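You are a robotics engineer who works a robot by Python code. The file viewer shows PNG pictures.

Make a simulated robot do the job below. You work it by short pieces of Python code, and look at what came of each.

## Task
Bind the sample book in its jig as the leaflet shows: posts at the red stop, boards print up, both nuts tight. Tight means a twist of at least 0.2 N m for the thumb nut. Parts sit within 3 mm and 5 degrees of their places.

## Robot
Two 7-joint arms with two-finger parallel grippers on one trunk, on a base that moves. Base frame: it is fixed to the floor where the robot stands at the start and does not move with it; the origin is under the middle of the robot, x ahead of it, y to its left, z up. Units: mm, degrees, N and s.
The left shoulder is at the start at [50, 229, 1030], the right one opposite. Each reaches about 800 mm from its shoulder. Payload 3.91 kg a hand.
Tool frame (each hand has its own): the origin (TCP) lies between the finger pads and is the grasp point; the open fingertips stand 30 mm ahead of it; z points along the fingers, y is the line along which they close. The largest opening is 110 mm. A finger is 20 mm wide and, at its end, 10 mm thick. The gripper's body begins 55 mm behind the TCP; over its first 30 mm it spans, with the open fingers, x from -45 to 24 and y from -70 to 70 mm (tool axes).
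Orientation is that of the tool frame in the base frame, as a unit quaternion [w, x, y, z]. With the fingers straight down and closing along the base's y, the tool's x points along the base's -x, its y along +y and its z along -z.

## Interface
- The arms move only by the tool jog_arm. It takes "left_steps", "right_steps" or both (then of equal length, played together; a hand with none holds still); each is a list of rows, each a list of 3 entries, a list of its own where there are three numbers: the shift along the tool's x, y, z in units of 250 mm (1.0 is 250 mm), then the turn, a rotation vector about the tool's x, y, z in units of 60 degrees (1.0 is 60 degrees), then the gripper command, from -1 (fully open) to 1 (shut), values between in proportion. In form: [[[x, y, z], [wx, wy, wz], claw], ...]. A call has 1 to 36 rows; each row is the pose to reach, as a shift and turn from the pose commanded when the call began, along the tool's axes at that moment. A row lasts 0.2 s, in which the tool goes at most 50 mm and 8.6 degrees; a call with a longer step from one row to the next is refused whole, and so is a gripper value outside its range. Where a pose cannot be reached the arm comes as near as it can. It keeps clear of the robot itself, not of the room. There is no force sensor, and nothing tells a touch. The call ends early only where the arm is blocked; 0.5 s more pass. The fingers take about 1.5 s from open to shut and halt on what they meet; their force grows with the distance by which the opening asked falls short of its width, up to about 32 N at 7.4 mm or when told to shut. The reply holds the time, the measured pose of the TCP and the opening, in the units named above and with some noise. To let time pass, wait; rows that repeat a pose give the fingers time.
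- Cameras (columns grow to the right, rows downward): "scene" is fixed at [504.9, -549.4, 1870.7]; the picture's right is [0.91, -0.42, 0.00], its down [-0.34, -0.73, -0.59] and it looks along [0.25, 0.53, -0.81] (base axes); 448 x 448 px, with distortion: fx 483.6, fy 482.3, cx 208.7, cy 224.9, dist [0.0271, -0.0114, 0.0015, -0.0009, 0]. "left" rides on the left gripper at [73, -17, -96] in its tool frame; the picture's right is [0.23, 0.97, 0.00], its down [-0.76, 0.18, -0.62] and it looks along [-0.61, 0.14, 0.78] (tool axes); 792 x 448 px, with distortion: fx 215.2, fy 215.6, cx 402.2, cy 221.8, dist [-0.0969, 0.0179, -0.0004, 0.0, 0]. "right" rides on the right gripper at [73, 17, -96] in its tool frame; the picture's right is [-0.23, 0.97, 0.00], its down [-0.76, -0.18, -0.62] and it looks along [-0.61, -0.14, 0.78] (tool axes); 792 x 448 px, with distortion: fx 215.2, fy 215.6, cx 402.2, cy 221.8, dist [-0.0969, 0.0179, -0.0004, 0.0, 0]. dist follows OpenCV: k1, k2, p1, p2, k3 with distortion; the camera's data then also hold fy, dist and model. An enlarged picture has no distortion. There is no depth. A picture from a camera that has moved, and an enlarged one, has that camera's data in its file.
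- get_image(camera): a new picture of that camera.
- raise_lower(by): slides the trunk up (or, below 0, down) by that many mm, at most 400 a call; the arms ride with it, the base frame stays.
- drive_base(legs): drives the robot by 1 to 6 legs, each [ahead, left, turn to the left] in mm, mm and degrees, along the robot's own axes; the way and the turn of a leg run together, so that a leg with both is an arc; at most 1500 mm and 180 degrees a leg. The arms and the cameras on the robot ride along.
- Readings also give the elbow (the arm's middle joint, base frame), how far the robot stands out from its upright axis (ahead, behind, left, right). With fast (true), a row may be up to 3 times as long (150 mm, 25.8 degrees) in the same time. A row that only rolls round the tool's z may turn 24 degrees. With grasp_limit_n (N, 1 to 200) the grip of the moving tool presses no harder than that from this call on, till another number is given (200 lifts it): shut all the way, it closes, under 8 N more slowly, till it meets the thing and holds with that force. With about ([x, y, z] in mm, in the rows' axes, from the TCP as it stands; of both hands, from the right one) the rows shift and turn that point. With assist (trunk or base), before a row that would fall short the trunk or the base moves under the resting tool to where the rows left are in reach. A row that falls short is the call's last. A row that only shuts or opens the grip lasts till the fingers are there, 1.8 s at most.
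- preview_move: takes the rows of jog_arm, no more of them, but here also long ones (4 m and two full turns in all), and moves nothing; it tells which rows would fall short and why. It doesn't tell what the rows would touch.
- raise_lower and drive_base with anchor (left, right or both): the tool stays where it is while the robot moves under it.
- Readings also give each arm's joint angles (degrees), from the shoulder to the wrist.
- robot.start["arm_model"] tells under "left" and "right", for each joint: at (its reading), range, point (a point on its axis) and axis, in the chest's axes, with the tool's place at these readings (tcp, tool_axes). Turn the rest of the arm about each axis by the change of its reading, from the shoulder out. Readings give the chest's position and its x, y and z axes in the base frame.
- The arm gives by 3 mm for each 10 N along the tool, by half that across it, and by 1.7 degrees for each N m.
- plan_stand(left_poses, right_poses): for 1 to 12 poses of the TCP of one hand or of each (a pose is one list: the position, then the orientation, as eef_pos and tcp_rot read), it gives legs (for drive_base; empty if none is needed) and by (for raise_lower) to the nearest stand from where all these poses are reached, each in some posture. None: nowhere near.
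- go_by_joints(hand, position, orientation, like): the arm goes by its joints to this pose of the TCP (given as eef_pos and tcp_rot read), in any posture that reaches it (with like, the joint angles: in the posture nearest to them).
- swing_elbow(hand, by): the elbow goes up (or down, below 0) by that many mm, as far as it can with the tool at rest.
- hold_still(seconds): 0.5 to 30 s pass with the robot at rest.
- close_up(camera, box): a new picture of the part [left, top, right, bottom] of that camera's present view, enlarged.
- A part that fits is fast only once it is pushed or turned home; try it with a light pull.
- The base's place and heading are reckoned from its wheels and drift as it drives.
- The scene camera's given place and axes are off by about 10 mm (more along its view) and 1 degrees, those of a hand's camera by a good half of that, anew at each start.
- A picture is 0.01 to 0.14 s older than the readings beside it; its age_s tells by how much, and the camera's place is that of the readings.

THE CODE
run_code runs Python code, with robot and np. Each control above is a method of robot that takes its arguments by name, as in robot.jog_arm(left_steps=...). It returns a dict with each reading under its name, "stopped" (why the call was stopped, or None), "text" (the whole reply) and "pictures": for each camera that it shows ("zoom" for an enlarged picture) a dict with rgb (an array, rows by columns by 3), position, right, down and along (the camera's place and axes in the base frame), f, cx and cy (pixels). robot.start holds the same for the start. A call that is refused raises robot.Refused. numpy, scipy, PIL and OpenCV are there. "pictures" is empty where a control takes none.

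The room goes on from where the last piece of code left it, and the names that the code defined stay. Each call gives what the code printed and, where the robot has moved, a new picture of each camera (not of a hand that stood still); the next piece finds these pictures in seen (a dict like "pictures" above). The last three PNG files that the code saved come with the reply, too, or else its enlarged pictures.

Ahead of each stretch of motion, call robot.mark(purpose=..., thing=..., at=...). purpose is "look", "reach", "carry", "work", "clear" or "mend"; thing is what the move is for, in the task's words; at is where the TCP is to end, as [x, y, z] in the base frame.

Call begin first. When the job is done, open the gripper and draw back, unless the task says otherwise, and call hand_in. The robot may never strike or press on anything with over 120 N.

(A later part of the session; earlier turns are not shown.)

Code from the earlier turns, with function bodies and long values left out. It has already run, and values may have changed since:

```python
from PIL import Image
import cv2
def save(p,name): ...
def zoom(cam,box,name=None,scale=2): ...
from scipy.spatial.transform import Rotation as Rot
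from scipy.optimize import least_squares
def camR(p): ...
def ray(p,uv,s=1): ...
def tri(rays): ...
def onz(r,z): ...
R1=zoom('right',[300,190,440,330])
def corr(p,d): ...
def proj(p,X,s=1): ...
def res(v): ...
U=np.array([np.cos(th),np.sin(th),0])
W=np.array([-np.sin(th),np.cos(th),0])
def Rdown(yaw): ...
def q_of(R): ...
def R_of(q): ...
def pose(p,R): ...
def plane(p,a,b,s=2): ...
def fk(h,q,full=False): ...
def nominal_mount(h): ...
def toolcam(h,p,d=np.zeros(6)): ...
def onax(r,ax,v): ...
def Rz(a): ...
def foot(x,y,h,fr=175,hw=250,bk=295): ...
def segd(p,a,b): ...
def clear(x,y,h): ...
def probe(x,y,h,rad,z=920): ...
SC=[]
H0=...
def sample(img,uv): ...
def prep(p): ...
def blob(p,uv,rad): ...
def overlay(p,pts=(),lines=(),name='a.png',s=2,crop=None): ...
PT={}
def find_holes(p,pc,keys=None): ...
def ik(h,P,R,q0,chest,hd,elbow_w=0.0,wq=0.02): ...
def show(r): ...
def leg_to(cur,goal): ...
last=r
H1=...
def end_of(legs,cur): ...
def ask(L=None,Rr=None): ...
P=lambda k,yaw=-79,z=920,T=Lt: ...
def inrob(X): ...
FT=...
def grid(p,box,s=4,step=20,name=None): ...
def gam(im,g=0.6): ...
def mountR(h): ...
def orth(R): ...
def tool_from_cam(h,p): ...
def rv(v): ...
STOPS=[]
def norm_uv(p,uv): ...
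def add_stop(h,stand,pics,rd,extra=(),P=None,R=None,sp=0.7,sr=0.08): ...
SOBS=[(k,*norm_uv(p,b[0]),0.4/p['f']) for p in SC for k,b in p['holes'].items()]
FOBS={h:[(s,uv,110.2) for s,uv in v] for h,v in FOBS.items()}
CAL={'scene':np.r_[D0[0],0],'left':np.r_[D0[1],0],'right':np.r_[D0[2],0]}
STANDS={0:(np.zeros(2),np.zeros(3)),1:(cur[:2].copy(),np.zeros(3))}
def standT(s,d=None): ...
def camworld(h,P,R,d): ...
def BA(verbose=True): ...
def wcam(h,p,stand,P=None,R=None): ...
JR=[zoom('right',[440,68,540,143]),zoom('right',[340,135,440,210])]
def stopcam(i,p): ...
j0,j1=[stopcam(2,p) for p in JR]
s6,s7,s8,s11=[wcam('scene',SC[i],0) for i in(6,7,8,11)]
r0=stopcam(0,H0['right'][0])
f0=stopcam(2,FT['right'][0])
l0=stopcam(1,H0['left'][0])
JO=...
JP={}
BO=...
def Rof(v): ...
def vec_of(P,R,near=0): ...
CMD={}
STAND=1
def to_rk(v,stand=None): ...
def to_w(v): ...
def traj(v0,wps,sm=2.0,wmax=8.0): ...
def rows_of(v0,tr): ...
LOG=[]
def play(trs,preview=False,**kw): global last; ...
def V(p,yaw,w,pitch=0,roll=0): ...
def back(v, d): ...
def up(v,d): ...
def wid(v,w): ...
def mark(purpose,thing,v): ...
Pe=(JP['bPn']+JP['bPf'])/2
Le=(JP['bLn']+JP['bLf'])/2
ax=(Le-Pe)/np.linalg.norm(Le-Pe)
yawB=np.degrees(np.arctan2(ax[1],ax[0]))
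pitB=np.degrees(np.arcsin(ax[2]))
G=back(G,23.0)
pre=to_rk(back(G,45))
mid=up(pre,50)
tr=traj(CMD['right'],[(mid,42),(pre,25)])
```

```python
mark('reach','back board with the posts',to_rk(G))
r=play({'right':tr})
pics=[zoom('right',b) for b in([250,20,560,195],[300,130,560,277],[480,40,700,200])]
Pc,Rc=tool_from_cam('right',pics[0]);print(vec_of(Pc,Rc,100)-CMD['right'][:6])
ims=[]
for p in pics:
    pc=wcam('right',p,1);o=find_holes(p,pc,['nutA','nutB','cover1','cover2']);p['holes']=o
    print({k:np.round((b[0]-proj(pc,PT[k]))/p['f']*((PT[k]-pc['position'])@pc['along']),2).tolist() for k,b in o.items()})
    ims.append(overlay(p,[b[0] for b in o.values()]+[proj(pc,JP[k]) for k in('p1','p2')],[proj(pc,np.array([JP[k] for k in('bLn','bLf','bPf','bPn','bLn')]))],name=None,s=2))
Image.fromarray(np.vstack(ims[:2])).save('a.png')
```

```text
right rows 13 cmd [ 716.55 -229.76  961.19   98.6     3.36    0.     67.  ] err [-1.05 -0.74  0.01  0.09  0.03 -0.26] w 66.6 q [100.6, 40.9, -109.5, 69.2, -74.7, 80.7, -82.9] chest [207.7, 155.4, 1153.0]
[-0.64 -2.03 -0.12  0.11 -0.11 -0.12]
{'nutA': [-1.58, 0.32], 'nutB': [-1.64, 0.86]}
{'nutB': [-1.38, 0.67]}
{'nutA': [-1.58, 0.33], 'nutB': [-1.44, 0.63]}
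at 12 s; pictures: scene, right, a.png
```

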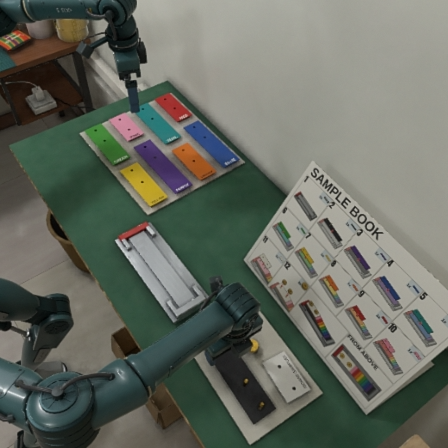

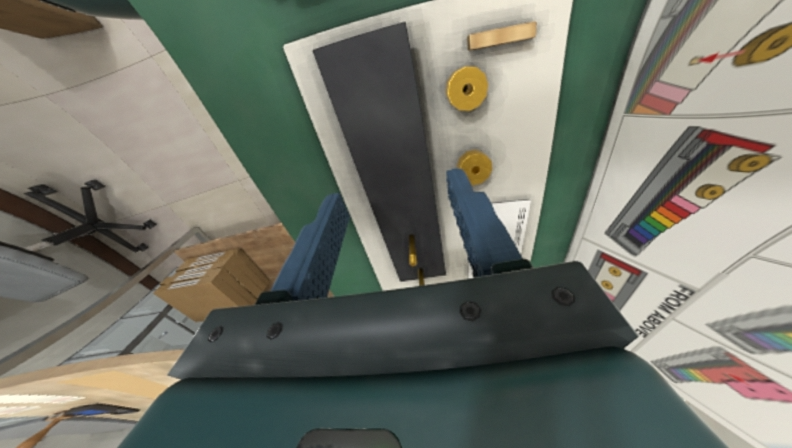

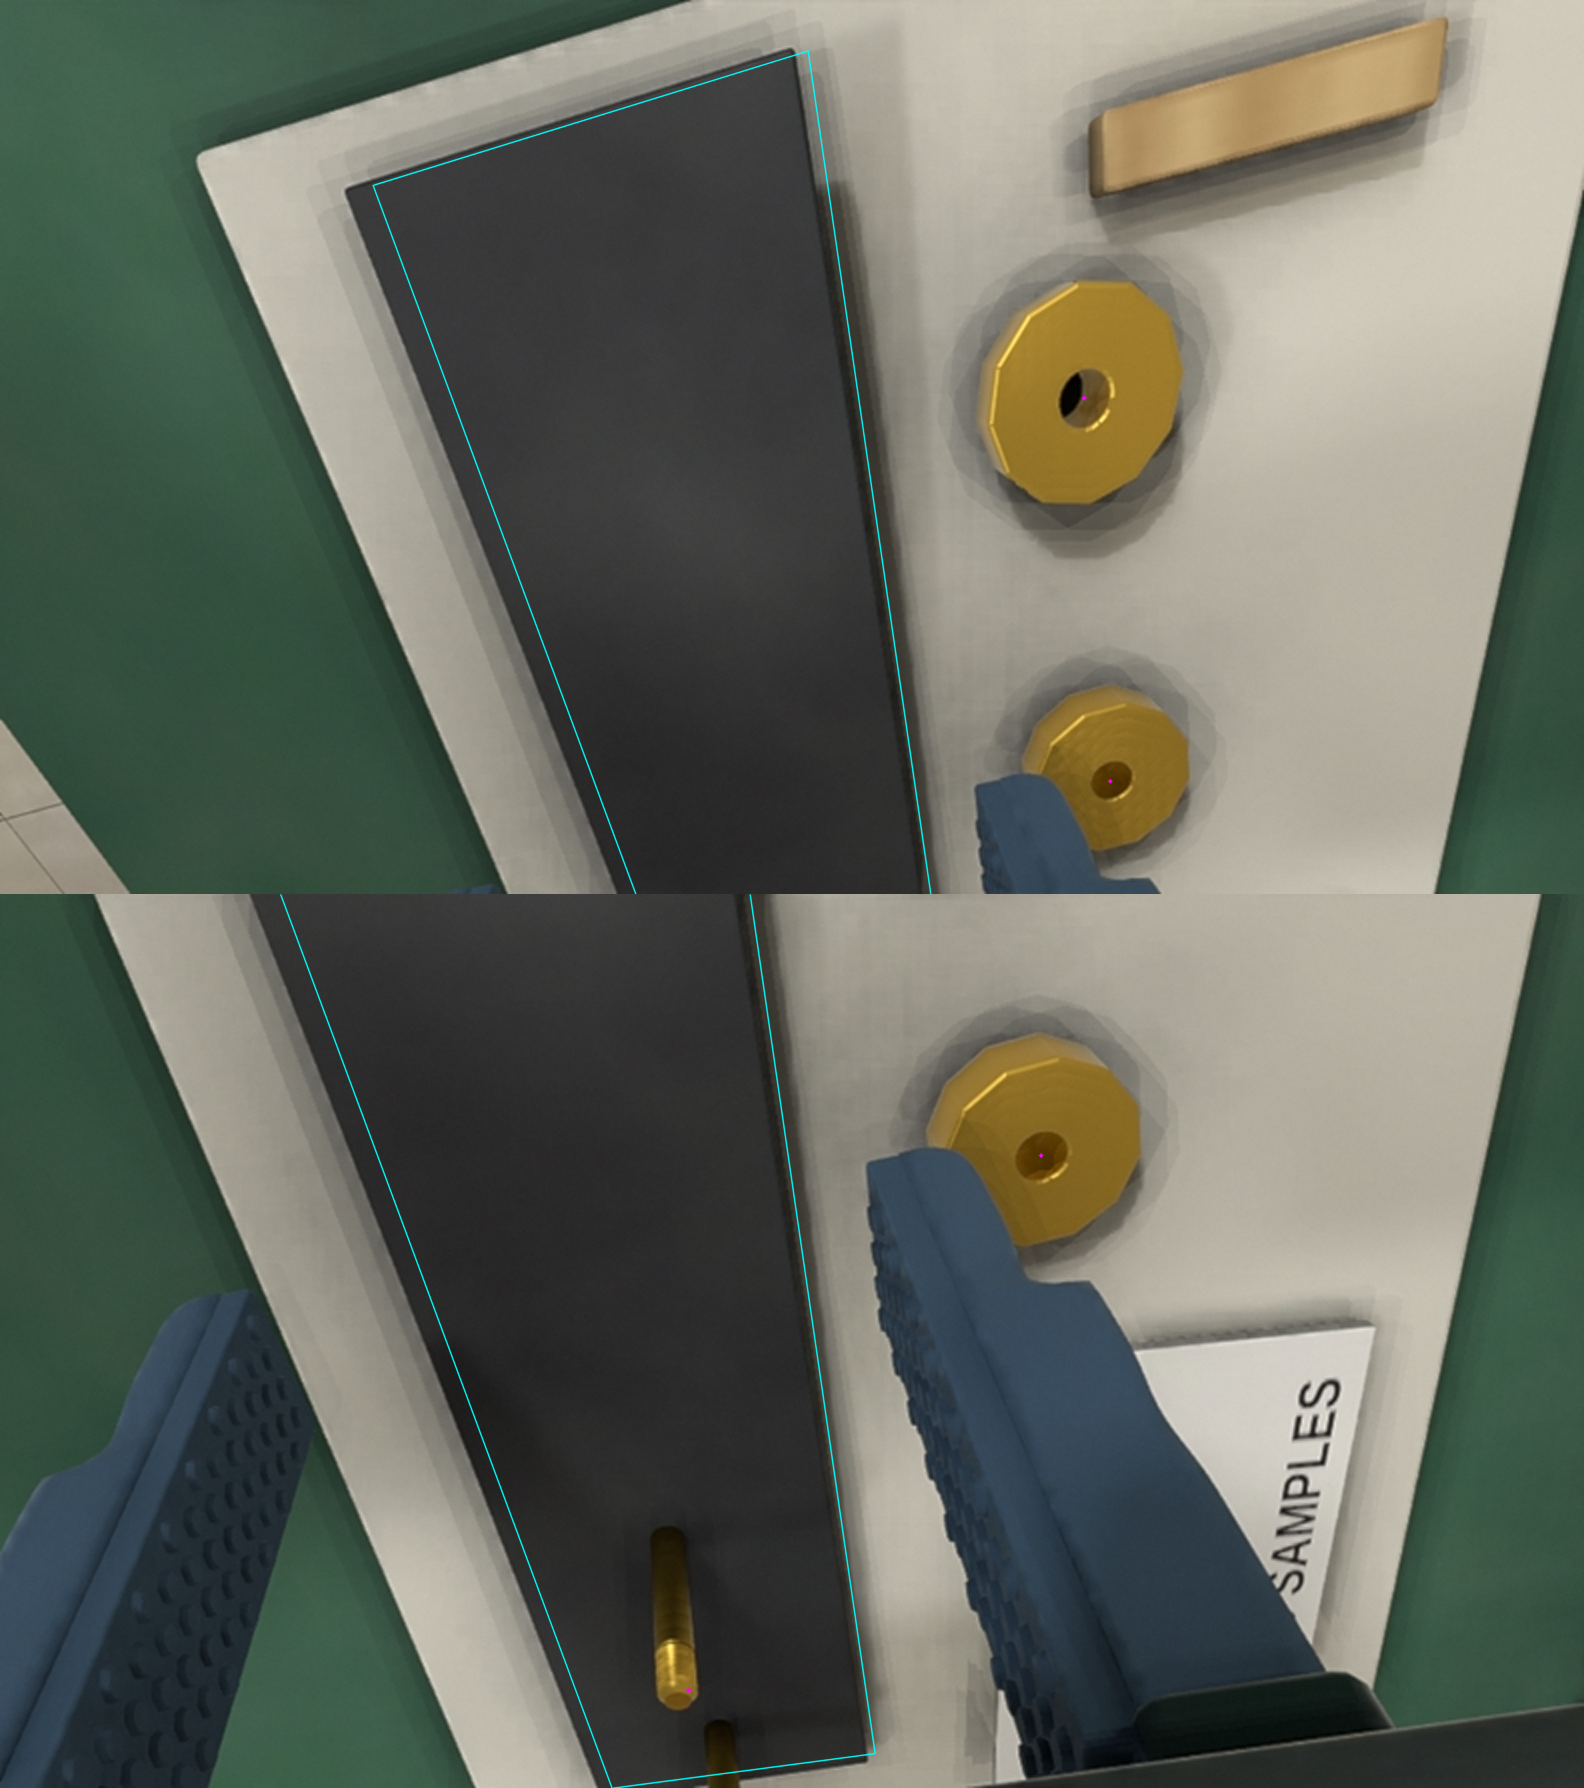

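```python
def edge_search(p,uv,nrm,rng,minv=6,pol=None):
    img=prep(p);Hh,Ww=img.shape[:2];t=np.arange(-rng-1,rng+1.01,0.25);tan=np.stack([-nrm[:,1],nrm[:,0]],1)
    pr=sum(sample(img,uv[:,None]+nrm[:,None]*t[None,:,None]+tan[:,None]*o) for o in(-1.5,0,1.5))/3
    dg=np.gradient(pr,0.25,axis=1);g=np.linalg.norm(dg,axis=2)
    if pol is not None: g=np.clip(dg@np.array(pol,float)/np.linalg.norm(pol),0,None)
    g[:,:4]=0;g[:,-4:]=0
    k=g.argmax(1);off=np.zeros(len(uv));ok=np.zeros(len(uv),bool)
    for i,j in enumerate(k):
        w=(g[i,max(0,j-6):j+7]-0.5*g[i,j]).clip(0);off[i]=(t[max(0,j-6):j+7]*w).sum()/(w.sum()+1e-9);ok[i]=g[i,j]>minv and 4<j<len(t)-5
    q=uv+nrm*off[:,None];ok&=(q[:,0]>3)&(q[:,0]<Ww-4)&(q[:,1]>3)&(q[:,1]<Hh-4)
    return q,ok
def fit_model(model,x0,views,prior=None,rngs=(3.0,1.2,0.7),pol=None,sig=0.5):
    "model(x,cam)->(points Nx3, outward neighbours Nx3 , tangent neighbours Nx3); views: calibrated pictures; rngs in mm"
    x=np.array(x0,float)
    for rg in rngs:
        M=[]
        for p in views:
            X,Xo,Xt=model(x,p);dep=(X-p['position'])@p['along'];uv=proj(p,X);tn=proj(p,Xt)-uv;tn/=np.linalg.norm(tn,axis=1)[:,None]+1e-12
            n=np.stack([-tn[:,1],tn[:,0]],1);n*=np.sign(((proj(p,Xo)-uv)*n).sum(1))[:,None]
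            q,ok=edge_search(p,uv,n,max(2,min(30,rg*p['f']/np.median(dep))),pol=pol);ok&=dep>20
            if 'mask' in p: ok&=p['mask'](X,q)
            M.append((q,n,ok))
        def f(x):
            o=[(((proj(p,model(x,p)[0])-q)*n).sum(1)[ok])/sig for p,(q,n,ok) in zip(views,M)]
            if prior is not None: o.append(prior(x)*3)
            return np.concatenate(o)
        s=least_squares(f,x,loss='cauchy',f_scale=2.0 if rg<2 else 6);x=s.x
    fit_model.M=M;fit_model.res=[((proj(p,model(x,p)[0])-q)*n).sum(1)[ok] for p,(q,n,ok) in zip(views,M)]
    return x
def box_sil(P,R,x0,x1,Wd,T,cam,step=3,skip=(),top_only=False):
    "outline of a plate; local z points down into it, top face at z=0"
    c=R.T@(cam['position']-P);X=[];O=[];Tn=[]
    for y in(-Wd/2,Wd/2):
        z=T if (c[1]-y)*np.sign(y)>0 and not top_only else 0
        for f_ in np.linspace(0.02,0.98,60):
            X.append([x0+(x1-x0)*f_,y,z]);O.append([0,np.sign(y),0]);Tn.append([1,0,0])
    for xx,sg in((x0,-1),(x1,1)):
        z=T if (c[0]-xx)*sg>0 and not top_only else 0
        for f_ in np.linspace(-.44,.44,25):
            X.append([xx,Wd*f_,z]);O.append([sg,0,0]);Tn.append([0,1,0])
    X=np.array(X,float);return X@R.T+P,(X+O)@R.T+P,(X+Tn)@R.T+P
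def mback(x,cam): return box_sil(x[:3],Rof(x),0,x[6],x[7],x[8],cam)
sv=[wcam('scene',SC[i],0) for i in(8,10,11)]
x0=np.r_[Pe,yawB,pitB,0,225.4,54.4,3]
xs=fit_model(mback,x0,sv,prior=lambda x:(x-x0)/[5,5,.05,5,.02,.02,5,5,.01],pol=[1,1,1]);print('scene',xs,[(len(r),np.median(np.abs(r)).round(2)) for r in fit_model.res])
hv=[wcam('right',p,1) for p in pics[:2]]
xh=fit_model(mback,xs,hv,prior=lambda x:(x-xs)/[5,5,5,5,2,.1,.05,.02,.01],pol=[1,1,1],rngs=(4,1.5,.7));print('hand',xh,[(len(r),np.median(np.abs(r)).round(2)) for r in fit_model.res])
def outline(P,R,x0,x1,Wd,z=0): return np.array([[x0,-Wd/2,z],[x1,-Wd/2,z],[x1,Wd/2,z],[x0,Wd/2,z],[x0,-Wd/2,z]])@R.T+P
Image.fromarray(np.vstack([overlay(p,m[0][m[2]],[proj(p,outline(xh[:3],Rof(xh),0,xh[6],xh[7]))],name=None,s=1) for p,m in zip(hv,fit_model.M)])).save('a.png')
```

```text
scene [ 737.91 -366.98  884.97   98.51    3.37   -0.    226.53   55.3     3.  ] [(53, np.float64(0.05)), (65, np.float64(0.05)), (79, np.float64(0.05))]
hand [ 736.31 -368.28  886.09   97.54    7.29    0.03  226.52   55.3     3.  ] [(66, np.float64(0.35)), (106, np.float64(0.56))]
at 12 s; pictures: a.png
```

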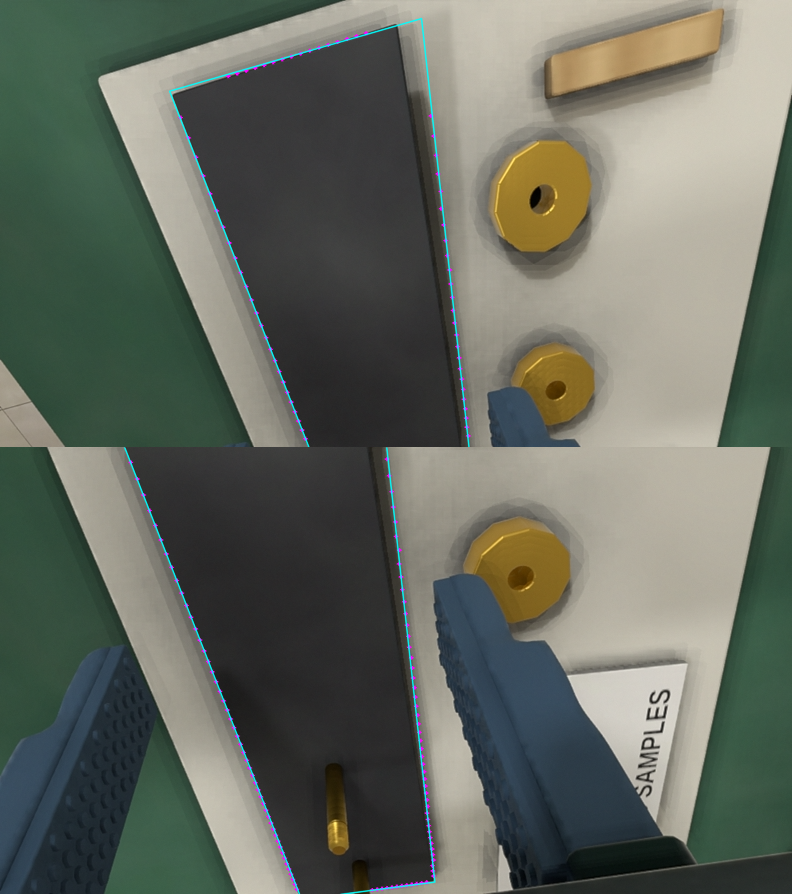

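```python
h2=lambda uv,s=2:((uv[0]+.5)/s-.5,(uv[1]+.5)/s-.5)
oc=outline(xs[:3],Rof(xs),0,xs[6],xs[7])
for k,X in zip(('bPn','bLn','bLf','bPf'),oc[:4]):
    print(k,X,JP[k]);PT[k]=X;p=SC[8];SOBS.append((k,*norm_uv(p,proj(sv[0],X)),0.7/p['f']))
for k in('p1','p2','trayLn'):
    PT[k]=JP[k];p,uv,s=BO[k][0];SOBS.append((k,*norm_uv(SC[8] if k=='trayLn' else SC[11],h2(uv,s)),0.8/p['f']))
ob=lambda p,k,uv,sg=1.0:(k,*norm_uv(p,uv),sg/p['f'])
STOPS[2]['obs']+=[ob(FT['right'][0],'bLn',(610,74),1.5),ob(FT['right'][0],'bLf',(707,185),1.5),ob(FT['right'][0],'bPn',(191,310),1.5),ob(H1['right'][0],'trayLn',(461,47))]
STOPS[0]['obs']+=[ob(H0['right'][0],k,uv,1.5) for k,uv in(('bLn',(605,144)),('bLf',(651,231)),('bPn',(142,256)),('bPf',(209,328)),('p2',(288,327)),('p1',(186,348)))]
pics[2]['holes']={};pics[0]['holes']={}
ex=[(pics[0],'bLn',h2((345,189))),(pics[0],'bLf',h2((795,47))),(pics[0],'trayLn',h2((199,159))),(pics[1],'bPf',h2((868,867))),(pics[1],'p2',h2((678,806))),(pics[0],'nutA',h2((1086,398)))]
st=add_stop('right',1,pics,last,ex);BA()
for k in('bPn','bLn','bLf','bPf','p1','p2','nutA','nutB','trayLn'): print(k,PT[k])
print(st['P']+st['d'][:3]-CMD['right'][:3])
```

```text
bPn [ 710.57 -371.07  884.97] [ 710.86 -370.49  884.58]
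bLn [ 677.11 -147.42  898.27] [ 677.57 -147.77  897.8 ]
bLf [ 731.8  -139.24  898.27] [ 731.14 -140.01  898.61]
bPf [ 765.26 -362.89  884.97] [ 764.81 -362.38  885.36]
scene [ 8.95 -0.17  4.14  0.31  0.52 -0.7   0.13] +- [1.76 1.61 3.29 0.06 0.09 0.08 0.26]
left [-2.03  1.06 -2.65  0.21 -0.69  0.26 -0.06] +- [0.31 0.44 1.3  0.12 0.1  0.08 0.22]
right [ 3.6  -3.93  7.93 -0.37  0.55 -0.02 -0.08] +- [0.26 0.37 1.2  0.09 0.09 0.08 0.15]
finger [ 9.55  0.47 29.97] stands {1: array([ 0.79, -0.47, -0.05])} rms [0.3, 0.5, 0.29, 0.52, 0.3, 0.49]
stop corr [[ 0.18  0.34 -0.44 -0.02  0.03  0.01]
 [-0.22 -0.32  0.11 -0.03  0.01 -0.03]
 [-0.44  0.07  0.73 -0.   -0.02  0.04]
 [ 0.1  -0.17  0.26  0.03 -0.01  0.01]
 [ 0.33  0.1  -0.64 -0.01 -0.03 -0.06]]
board z 894.8491901859574 +- 1.4384014290239657 spacing 52.105932157680506
bPn [ 708.76 -369.88  886.68]
bLn [ 675.29 -147.36  900.96]
bLf [ 729.73 -139.3   900.9 ]
bPf [ 763.05 -361.88  887.3 ]
p1 [ 733.92 -350.03  922.29]
p2 [ 725.68 -298.88  926.8 ]
nutA [ 766.72 -175.54  897.88]
nutB [ 777.3  -230.55  898.03]
trayLn [ 650.56 -140.93  881.85]
[-0.51 -1.29 -0.69]
at 12 s; pictures: none, as the robot has not moved
```

```python
FT2=[zoom('right',[275,165,407,240]),zoom('right',[390,145,522,220])]
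def fcorn(h,p,w):
    o,Rc=camworld(h,np.zeros(3),np.eye(3),CAL[h]);q=dict(p);q['position']=o;q['right'],q['down'],q['along']=Rc.T
    return proj(q,np.array([[sx*9.55,sy*(w/2+.47),29.97] for sy in(-1,1) for sx in(1,-1)]))
print([fcorn('right',p,66.6) for p in FT2])
Image.fromarray(np.vstack([overlay(dict(p,rgb=gam(p['rgb'])),fcorn('right',p,66.6),name=None) for p in FT2])).save('a.png')
```

```text
[array([[ 399.33,  173.01],
       [ 463.66,  307.42],
       [1015.83,   44.85],
       [1032.12,  198.88]]), array([[-286.94,  292.14],
       [-222.97,  425.79],
       [ 326.11,  164.69],
       [ 342.31,  317.86]])]
at 12 s; pictures: a.png
```

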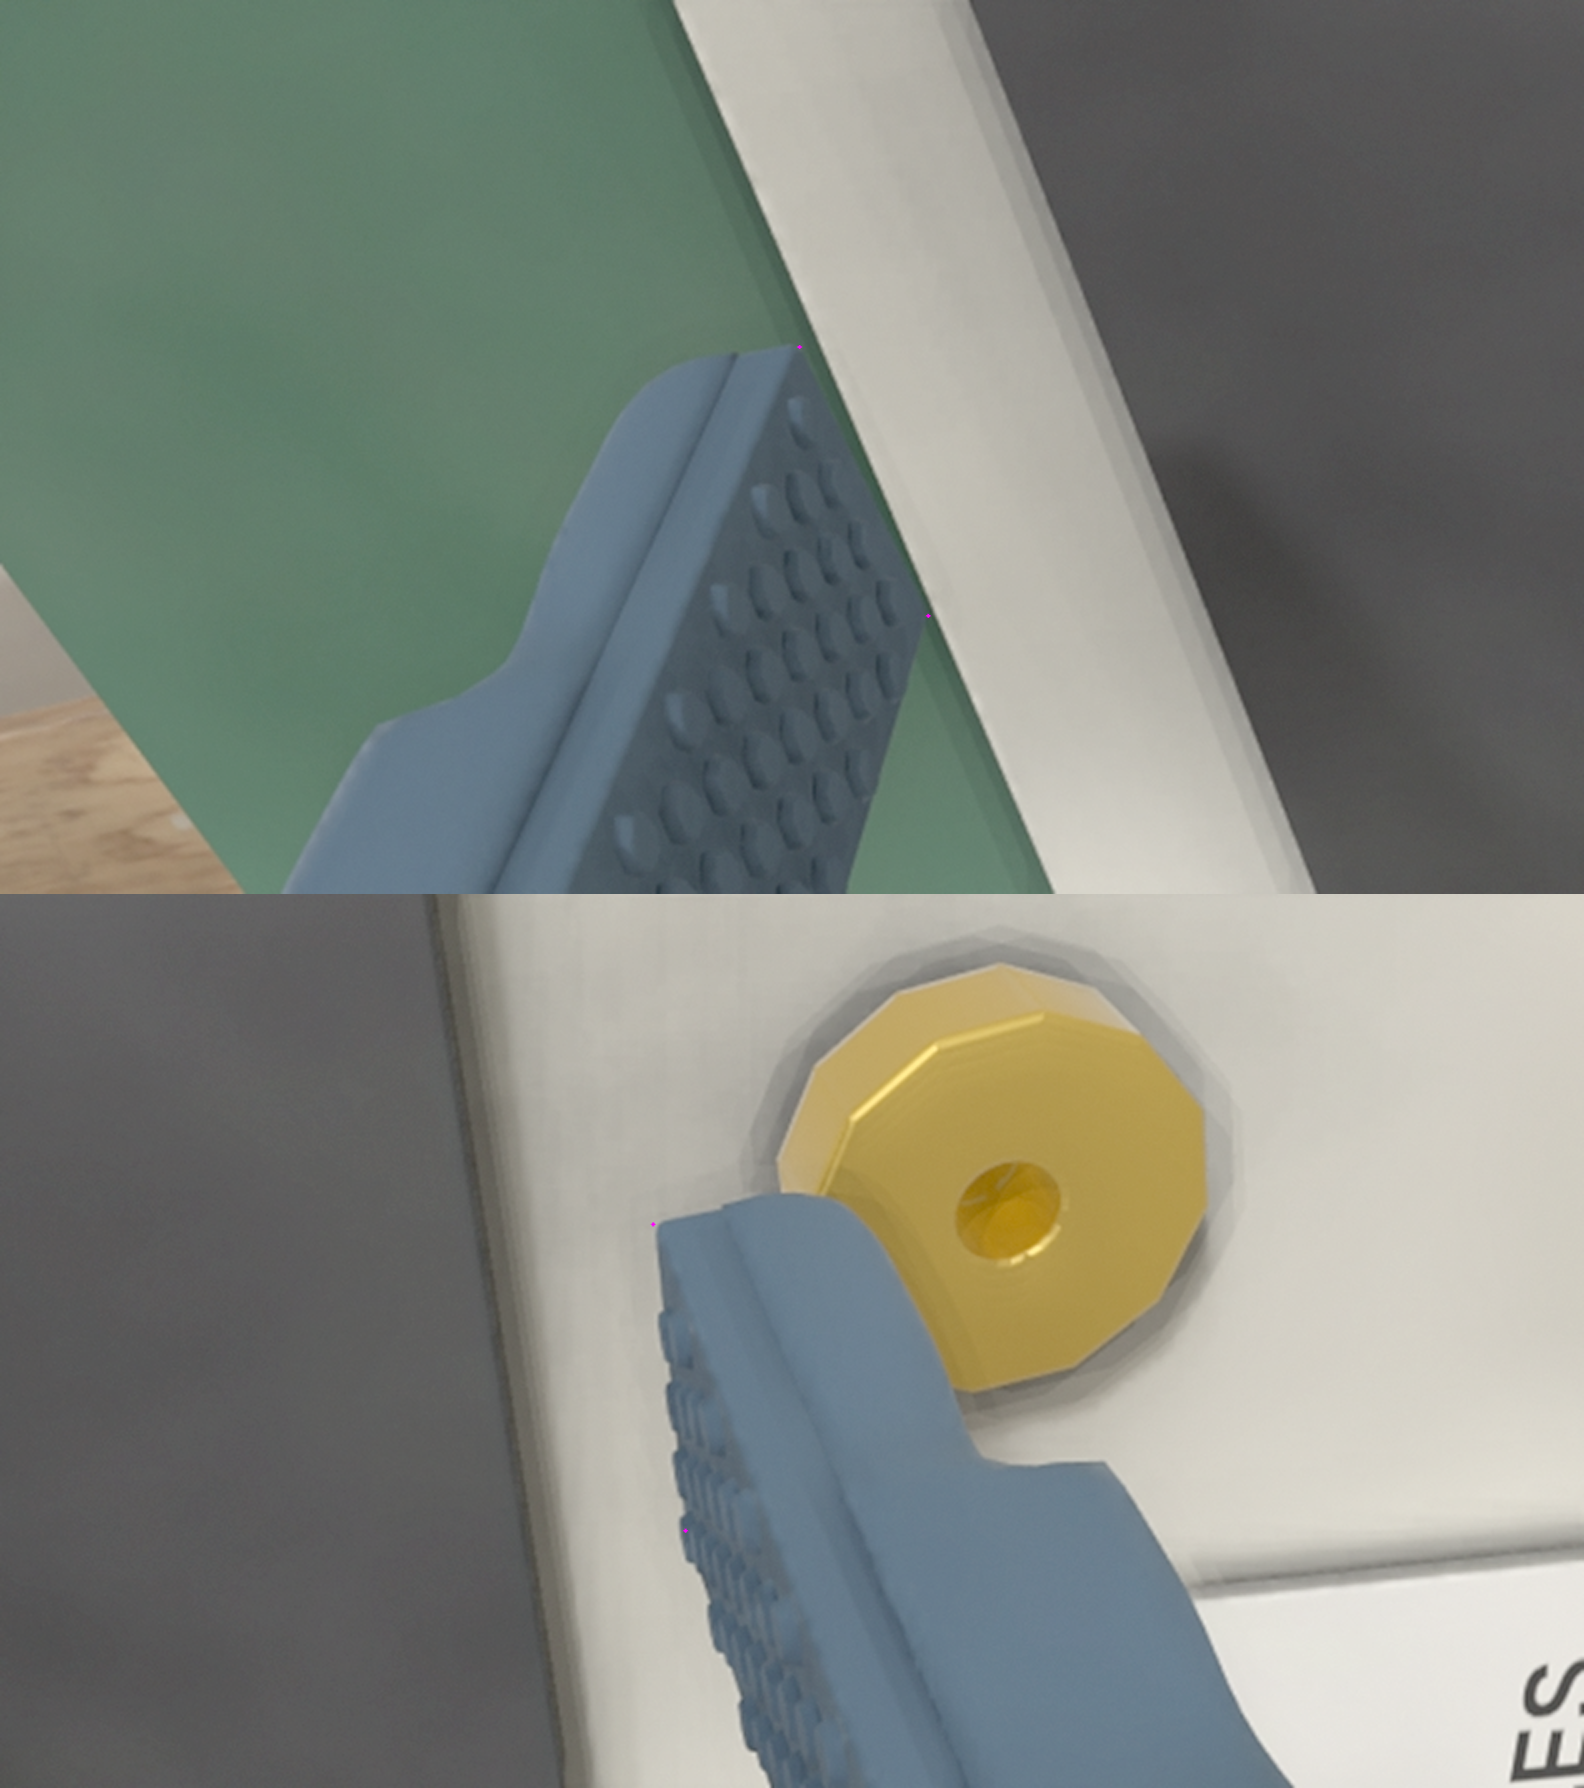

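```python
FOBS['right']+=[((1,-1),norm_uv(FT2[0],(400,172)),66.7),((-1,-1),norm_uv(FT2[0],(463,308)),66.7),((1,1),norm_uv(FT2[1],(328.5,164.5)),66.7)]
BA()
Pe=(PT['bPn']+PT['bPf'])/2;Le=(PT['bLn']+PT['bLf'])/2;ax=(Le-Pe)/np.linalg.norm(Le-Pe)
yawB=np.degrees(np.arctan2(ax[1],ax[0]));pitB=np.degrees(np.arcsin(ax[2]))
G=back(V(Pe+ax*142,yawB,67,pitch=pitB),22.7)
def true_rk(st): return vec_of(st['P']+st['d'][:3],rv(st['d'][3:])@st['R'],CMD[st['h']][3])
offR=np.r_[true_rk(st)-CMD['right'][:6],0];print('off',offR,'G',G,'tray',PT['trayLn'][2])
Gc=to_rk(G)-offR
tr=traj(CMD['right'],[(Gc,14)])
tr=np.vstack([tr,wid(Gc,0)])
r=play({'right':tr},grasp_limit_n=20)
gp=[zoom('right',b) for b in([250,10,560,185],[300,130,560,277])]
Image.fromarray(np.vstack([gam(p['rgb']) for p in gp])).save('a.png')
```

```text
scene [ 8.92 -0.28  4.15  0.31  0.51 -0.71  0.13] +- [1.73 1.56 3.28 0.06 0.09 0.08 0.26]
left [-2.07  1.11 -2.93  0.22 -0.68  0.25 -0.07] +- [0.31 0.43 1.07 0.12 0.09 0.08 0.22]
right [ 3.52 -3.88  7.67 -0.37  0.56 -0.03 -0.07] +- [0.24 0.35 1.04 0.09 0.08 0.07 0.15]
finger [ 9.58  0.58 29.97] stands {1: array([ 0.72, -0.45, -0.05])} rms [0.3, 0.51, 0.29, 0.52, 0.3, 0.49]
stop corr [[ 0.2   0.34 -0.44 -0.02  0.03  0.01]
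 [-0.24 -0.32  0.1  -0.03  0.01 -0.03]
 [-0.4   0.07  0.73 -0.   -0.02  0.03]
 [ 0.08 -0.16  0.25  0.03 -0.01  0.02]
 [ 0.32  0.08 -0.63 -0.01 -0.03 -0.06]]
board z 895.14970239707 +- 1.2659522324564845 spacing 52.10013858281464
off [-0.53 -1.31 -0.68  0.05 -0.12 -0.15  0.  ] G [ 714.96 -226.97  918.7    98.55    3.55    0.     67.  ] tray 882.1264488758011
right rows 7 cmd [ 715.13 -224.74  919.38   98.55    3.67    0.15    0.  ] err [-1.13  1.54  0.82  0.04 -0.23  0.24] w 54.5 q [96.2, 40.1, -109.9, 68.9, -76.0, 76.7, -82.4] chest [207.6, 155.4, 1153.0]
at 14 s; pictures: scene, right, a.png
```

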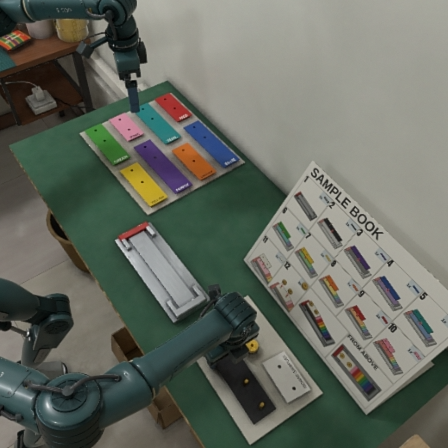

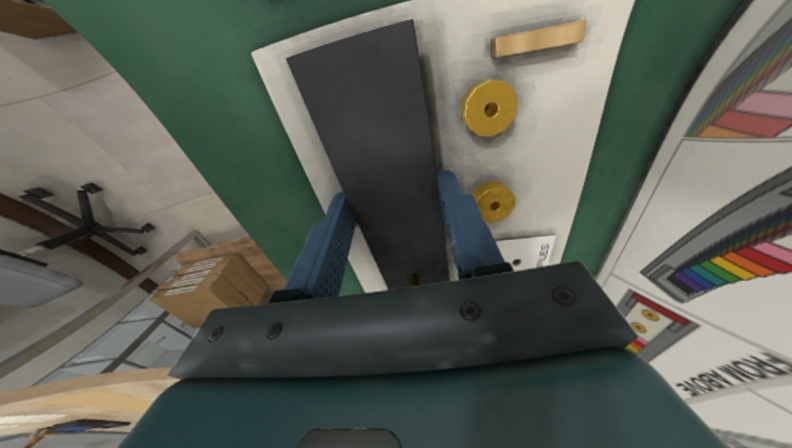

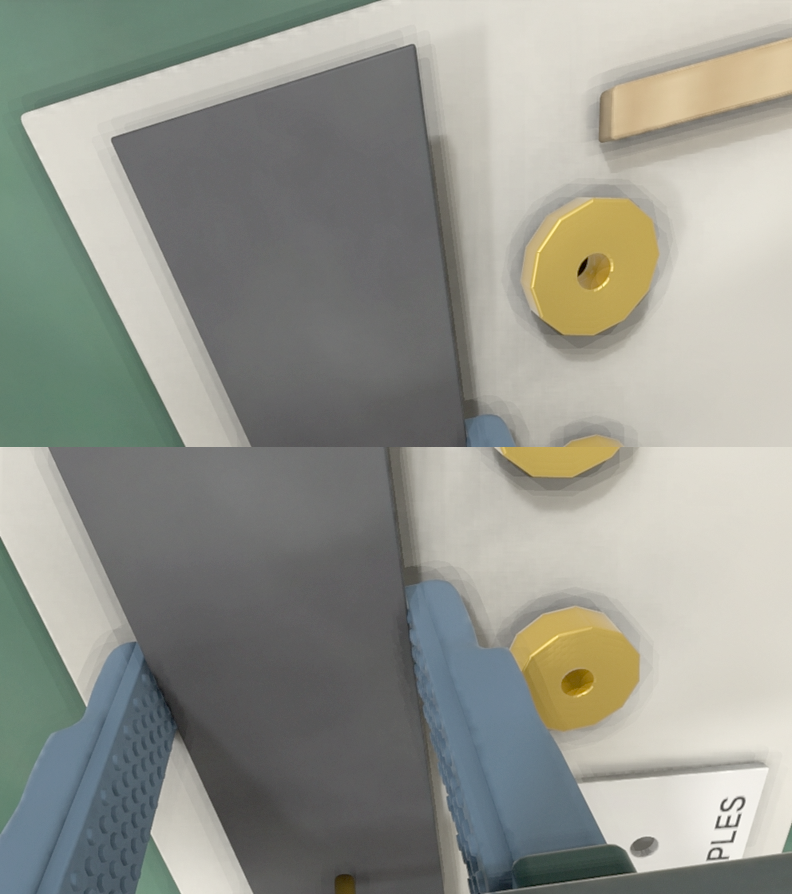

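```python
def tcam(h,p): return wcam(h,p,None,np.zeros(3),np.eye(3))
def inR(x): return rv(x[3:6])
def mback_t(x,cam): return box_sil(x[:3],inR(x),x[6]-226.0,x[6],x[7],3,cam)
def fit_back(pp,x0):
    hv=[tcam('right',p) for p in pp]
    for v in hv: v['mask']=lambda X,q:(X[:,0]>20)|((X[:,0]<-22)&(X[:,0]>-70)&(X[:,1]<0))
    x=fit_model(mback_t,x0,hv,prior=lambda x:(x-x0)/[.001,.5,5,.05,2,1,5,.001],pol=[1,1,1],rngs=(1.0,.6,.4));print(x,[(len(r),np.median(np.abs(r)).round(2)) for r in fit_model.res])
    Image.fromarray(np.vstack([overlay(dict(p,rgb=gam(p['rgb'])),list(m[0][m[2]])+list(fcorn('right',p,54.5)),[proj(p,outline(x[:3],inR(x),-90,x[6],x[7]))],name=None,s=2) for p,m in zip(hv,fit_model.M)])).save('a.png')
    return x
tg=tcam('right',gp[0]);print([onax(ray(tg,u),2,23) for u in((111,138),(415,44))])
xb=fit_back(gp,np.array([0,0,23,0,0,0,84,55.0]))
Pc,Rc=tool_from_cam('right',gp[0]);print(vec_of(Pc,Rc,100)-CMD['right'][:6])
```

```text
[array([ 82.35, -27.62,  23.  ]), array([82.  , 27.91, 23.  ])]
[-0.    0.27 20.74  0.    0.35  0.33 83.15 55.  ] [(55, np.float64(0.09)), (26, np.float64(0.03))]
[ 0.5   0.06  0.43  0.14 -0.15  0.21]
at 14 s; pictures: a.png
```

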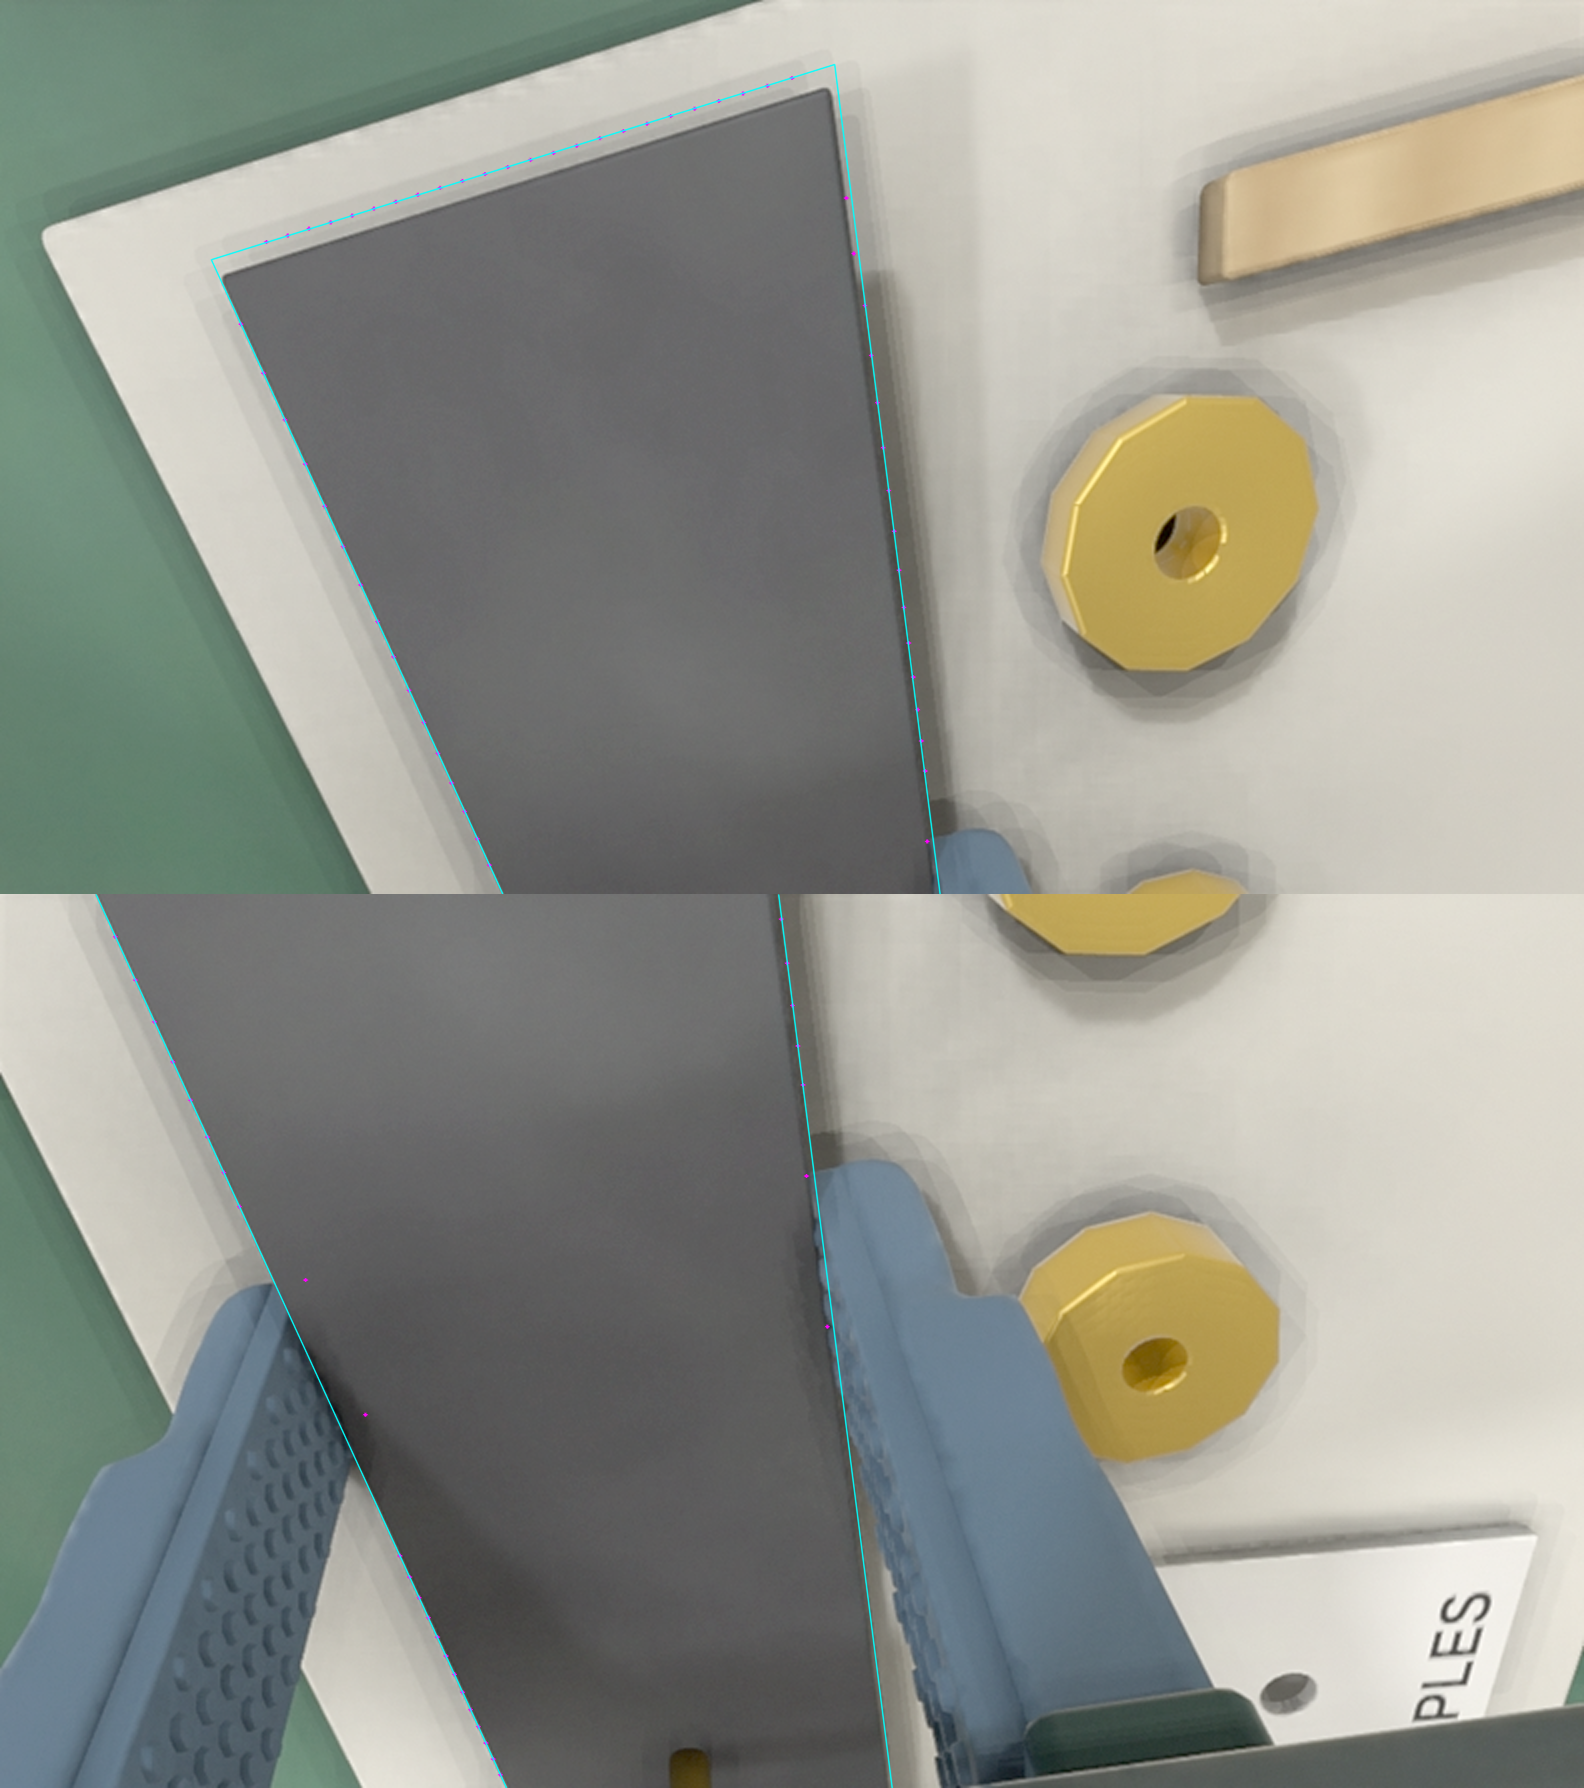

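```python
j0,j1=[stopcam(2,p) for p in JR];s6,s7=[wcam('scene',SC[i],0) for i in(6,7)]
def addjig():
    for k,v in JO.items():
        if k[0] in 'nf' or k.startswith('base'):
            PT[k]=JP[k]
            for (pc,uv) in v:
                if pc['rgb'].shape[1]==448: SOBS.append((k,*norm_uv(pc,h2(uv)),1.0/pc['f']))
                else: STOPS[2]['obs'].append((k,*norm_uv(pc,h2(uv)),1.2/pc['f']))
# (norm_uv of these views used their scaled focal length; undo that)
def raw(pc): return next(p for p in SC+JR if p['rgb'] is pc['rgb'])
JO={k:[(raw(pc),uv) for pc,uv in v] for k,v in JO.items()};addjig();BA(False)
j0,j1=[stopcam(2,p) for p in JR];s6,s7=[wcam('scene',SC[i],0) for i in(6,7)]
def jigframe():
    S=np.mean([PT[k] for k in('nSi','fSi','nSo','fSo')],0);E=np.mean([PT[k] for k in('nEi','fEi')],0)
    S2=np.mean([PT[k] for k in('nSi','fSi','nSo','fSo','nSif','fSif','nSof','fSof')],0);E2=np.mean([PT[k] for k in('nEi','fEi','nEif','fEif','nEof','fEof')],0)
    d=S2-E2;return (S2+E2)/2,np.degrees(np.arctan2(d[1],d[0])),S,E,S2,E2
C,jy,S,E,S2,E2=jigframe();print(C,jy,S,E,S2,E2,np.linalg.norm(S-E))
def line2(a,b):
    n1,c1=plane(*a);n2,c2=plane(*b);X=np.linalg.solve([n1,n2,W],[c1,c2,0]);return X,X@U
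print('bed near edge',line2((j0,(738,427),(6,892)),(s6,(229,288),(660,875))))
print('bed far edge',line2((j0,(823,682),(466,892)),(s6,(401,190),(896,828))))
print('base',PT['baseEn'],PT['baseSn'],'tray',PT['trayLn'])
```

```text
[672.19  30.59 901.58] 100.45804900475454 [651.62 141.84 901.41] [693.66 -85.2  901.74] [654.17 128.22 901.17] [690.21 -67.04 901.99] 230.90336135503796
bed near edge (array([631.27, 122.71, 905.39]), np.float64(643.0812374605994))
bed far edge (array([672.43, 130.71, 902.25]), np.float64(685.0178521425481))
base [ 647.81 -110.79  888.86] [600.03 149.31 888.57] tray [ 650.34 -140.77  882.26]
at 14 s; pictures: none, as the robot has not moved
```

```python
r1=stopcam(0,R1)
print(line2((r1,(1150,267),(1570,138)),(s6,(229,288),(660,875))),line2((r1,(1215,332),(1584,224)),(s6,(401,190),(896,828))))
JC=(S+E)/2;jd=np.array([np.cos(np.radians(jy)),np.sin(np.radians(jy)),0]);JC=C+jd*((JC-C)@jd);JC[2]=C[2];print('pocket centre',JC)
zbed=896.5;LB=225.4
xend=82.2;zin=22.5
# tool x points to the plain end (-jd)
Pp=JC-jd*(LB/2-xend);Pp[2]=zbed+3+zin
PL=V(Pp,jy-180,0);print(PL)
offR=np.array([-0.3,-0.3,0.2,0.08,-0.13,0,0])
hov=to_rk(up(PL,16))-offR
c=CMD['right'];l1=back(c,25);l2=up(c,55);l2[4:6]=0;l2[3]-=8
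tr=traj(c,[(l1,14),(l2,22),(up(hov,45)+[0,0,0,6,0,0,0],40),(hov,14)],wmax=8.2)
play({'right':tr},preview=True)
```

```text
(array([632.8 , 123.  , 899.05]), np.float64(644.6414832384618)) (array([673.21, 130.86, 899.57]), np.float64(685.8052168940695))
pocket centre [672.61  28.31 901.58]
[678.15  -1.68 922.   -79.54   0.     0.     0.  ]
29 rows every row is in reach
at 14 s; pictures: scene
```

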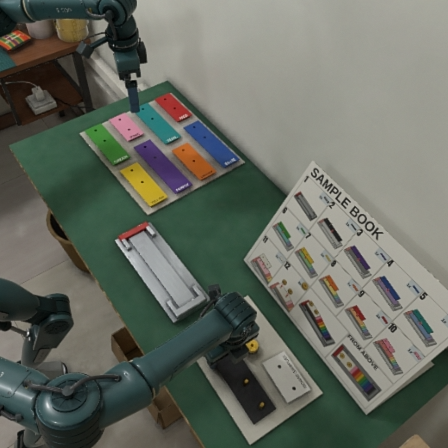

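```python
mark('carry','back board into the jig, posts at the red stop',to_rk(PL))
r=play({'right':tr})
hp=[zoom('right',b) for b in([240,0,500,147],[290,130,550,277])]
hs=[zoom('scene',[108,205,183,280]),zoom('scene',[140,255,215,330])]
Pc,Rc=tool_from_cam('right',hp[0]);print(vec_of(Pc,Rc,-80)-CMD['right'][:6])
pc=wcam('right',hp[0],1)
Image.fromarray(np.vstack([overlay(dict(p,rgb=gam(p['rgb'],.8)),[proj(wcam('right',p,1),PT[k]) for k in('nEi','fEi','nEif','fEif','nEof','fEof','baseEn')],name=None) for p in hp])).save('a.png')
Image.fromarray(np.hstack([overlay(dict(p,rgb=gam(p['rgb'],.8)),name=None) for p in hs])).save('b.png')
```

```text
right rows 29 cmd [677.97  -0.5  937.8  -79.56   0.13   0.     0.  ] err [ 0.13  0.4  -1.2  -0.05 -0.13  0.  ] w 54.5 q [111.5, 16.5, -124.7, 88.0, -66.2, 64.4, 129.6] chest [207.1, 155.4, 1151.2]
[-0.66 -0.96  0.1   0.01 -0.04  0.06]
at 21 s; pictures: scene, right, a.png, b.png
```

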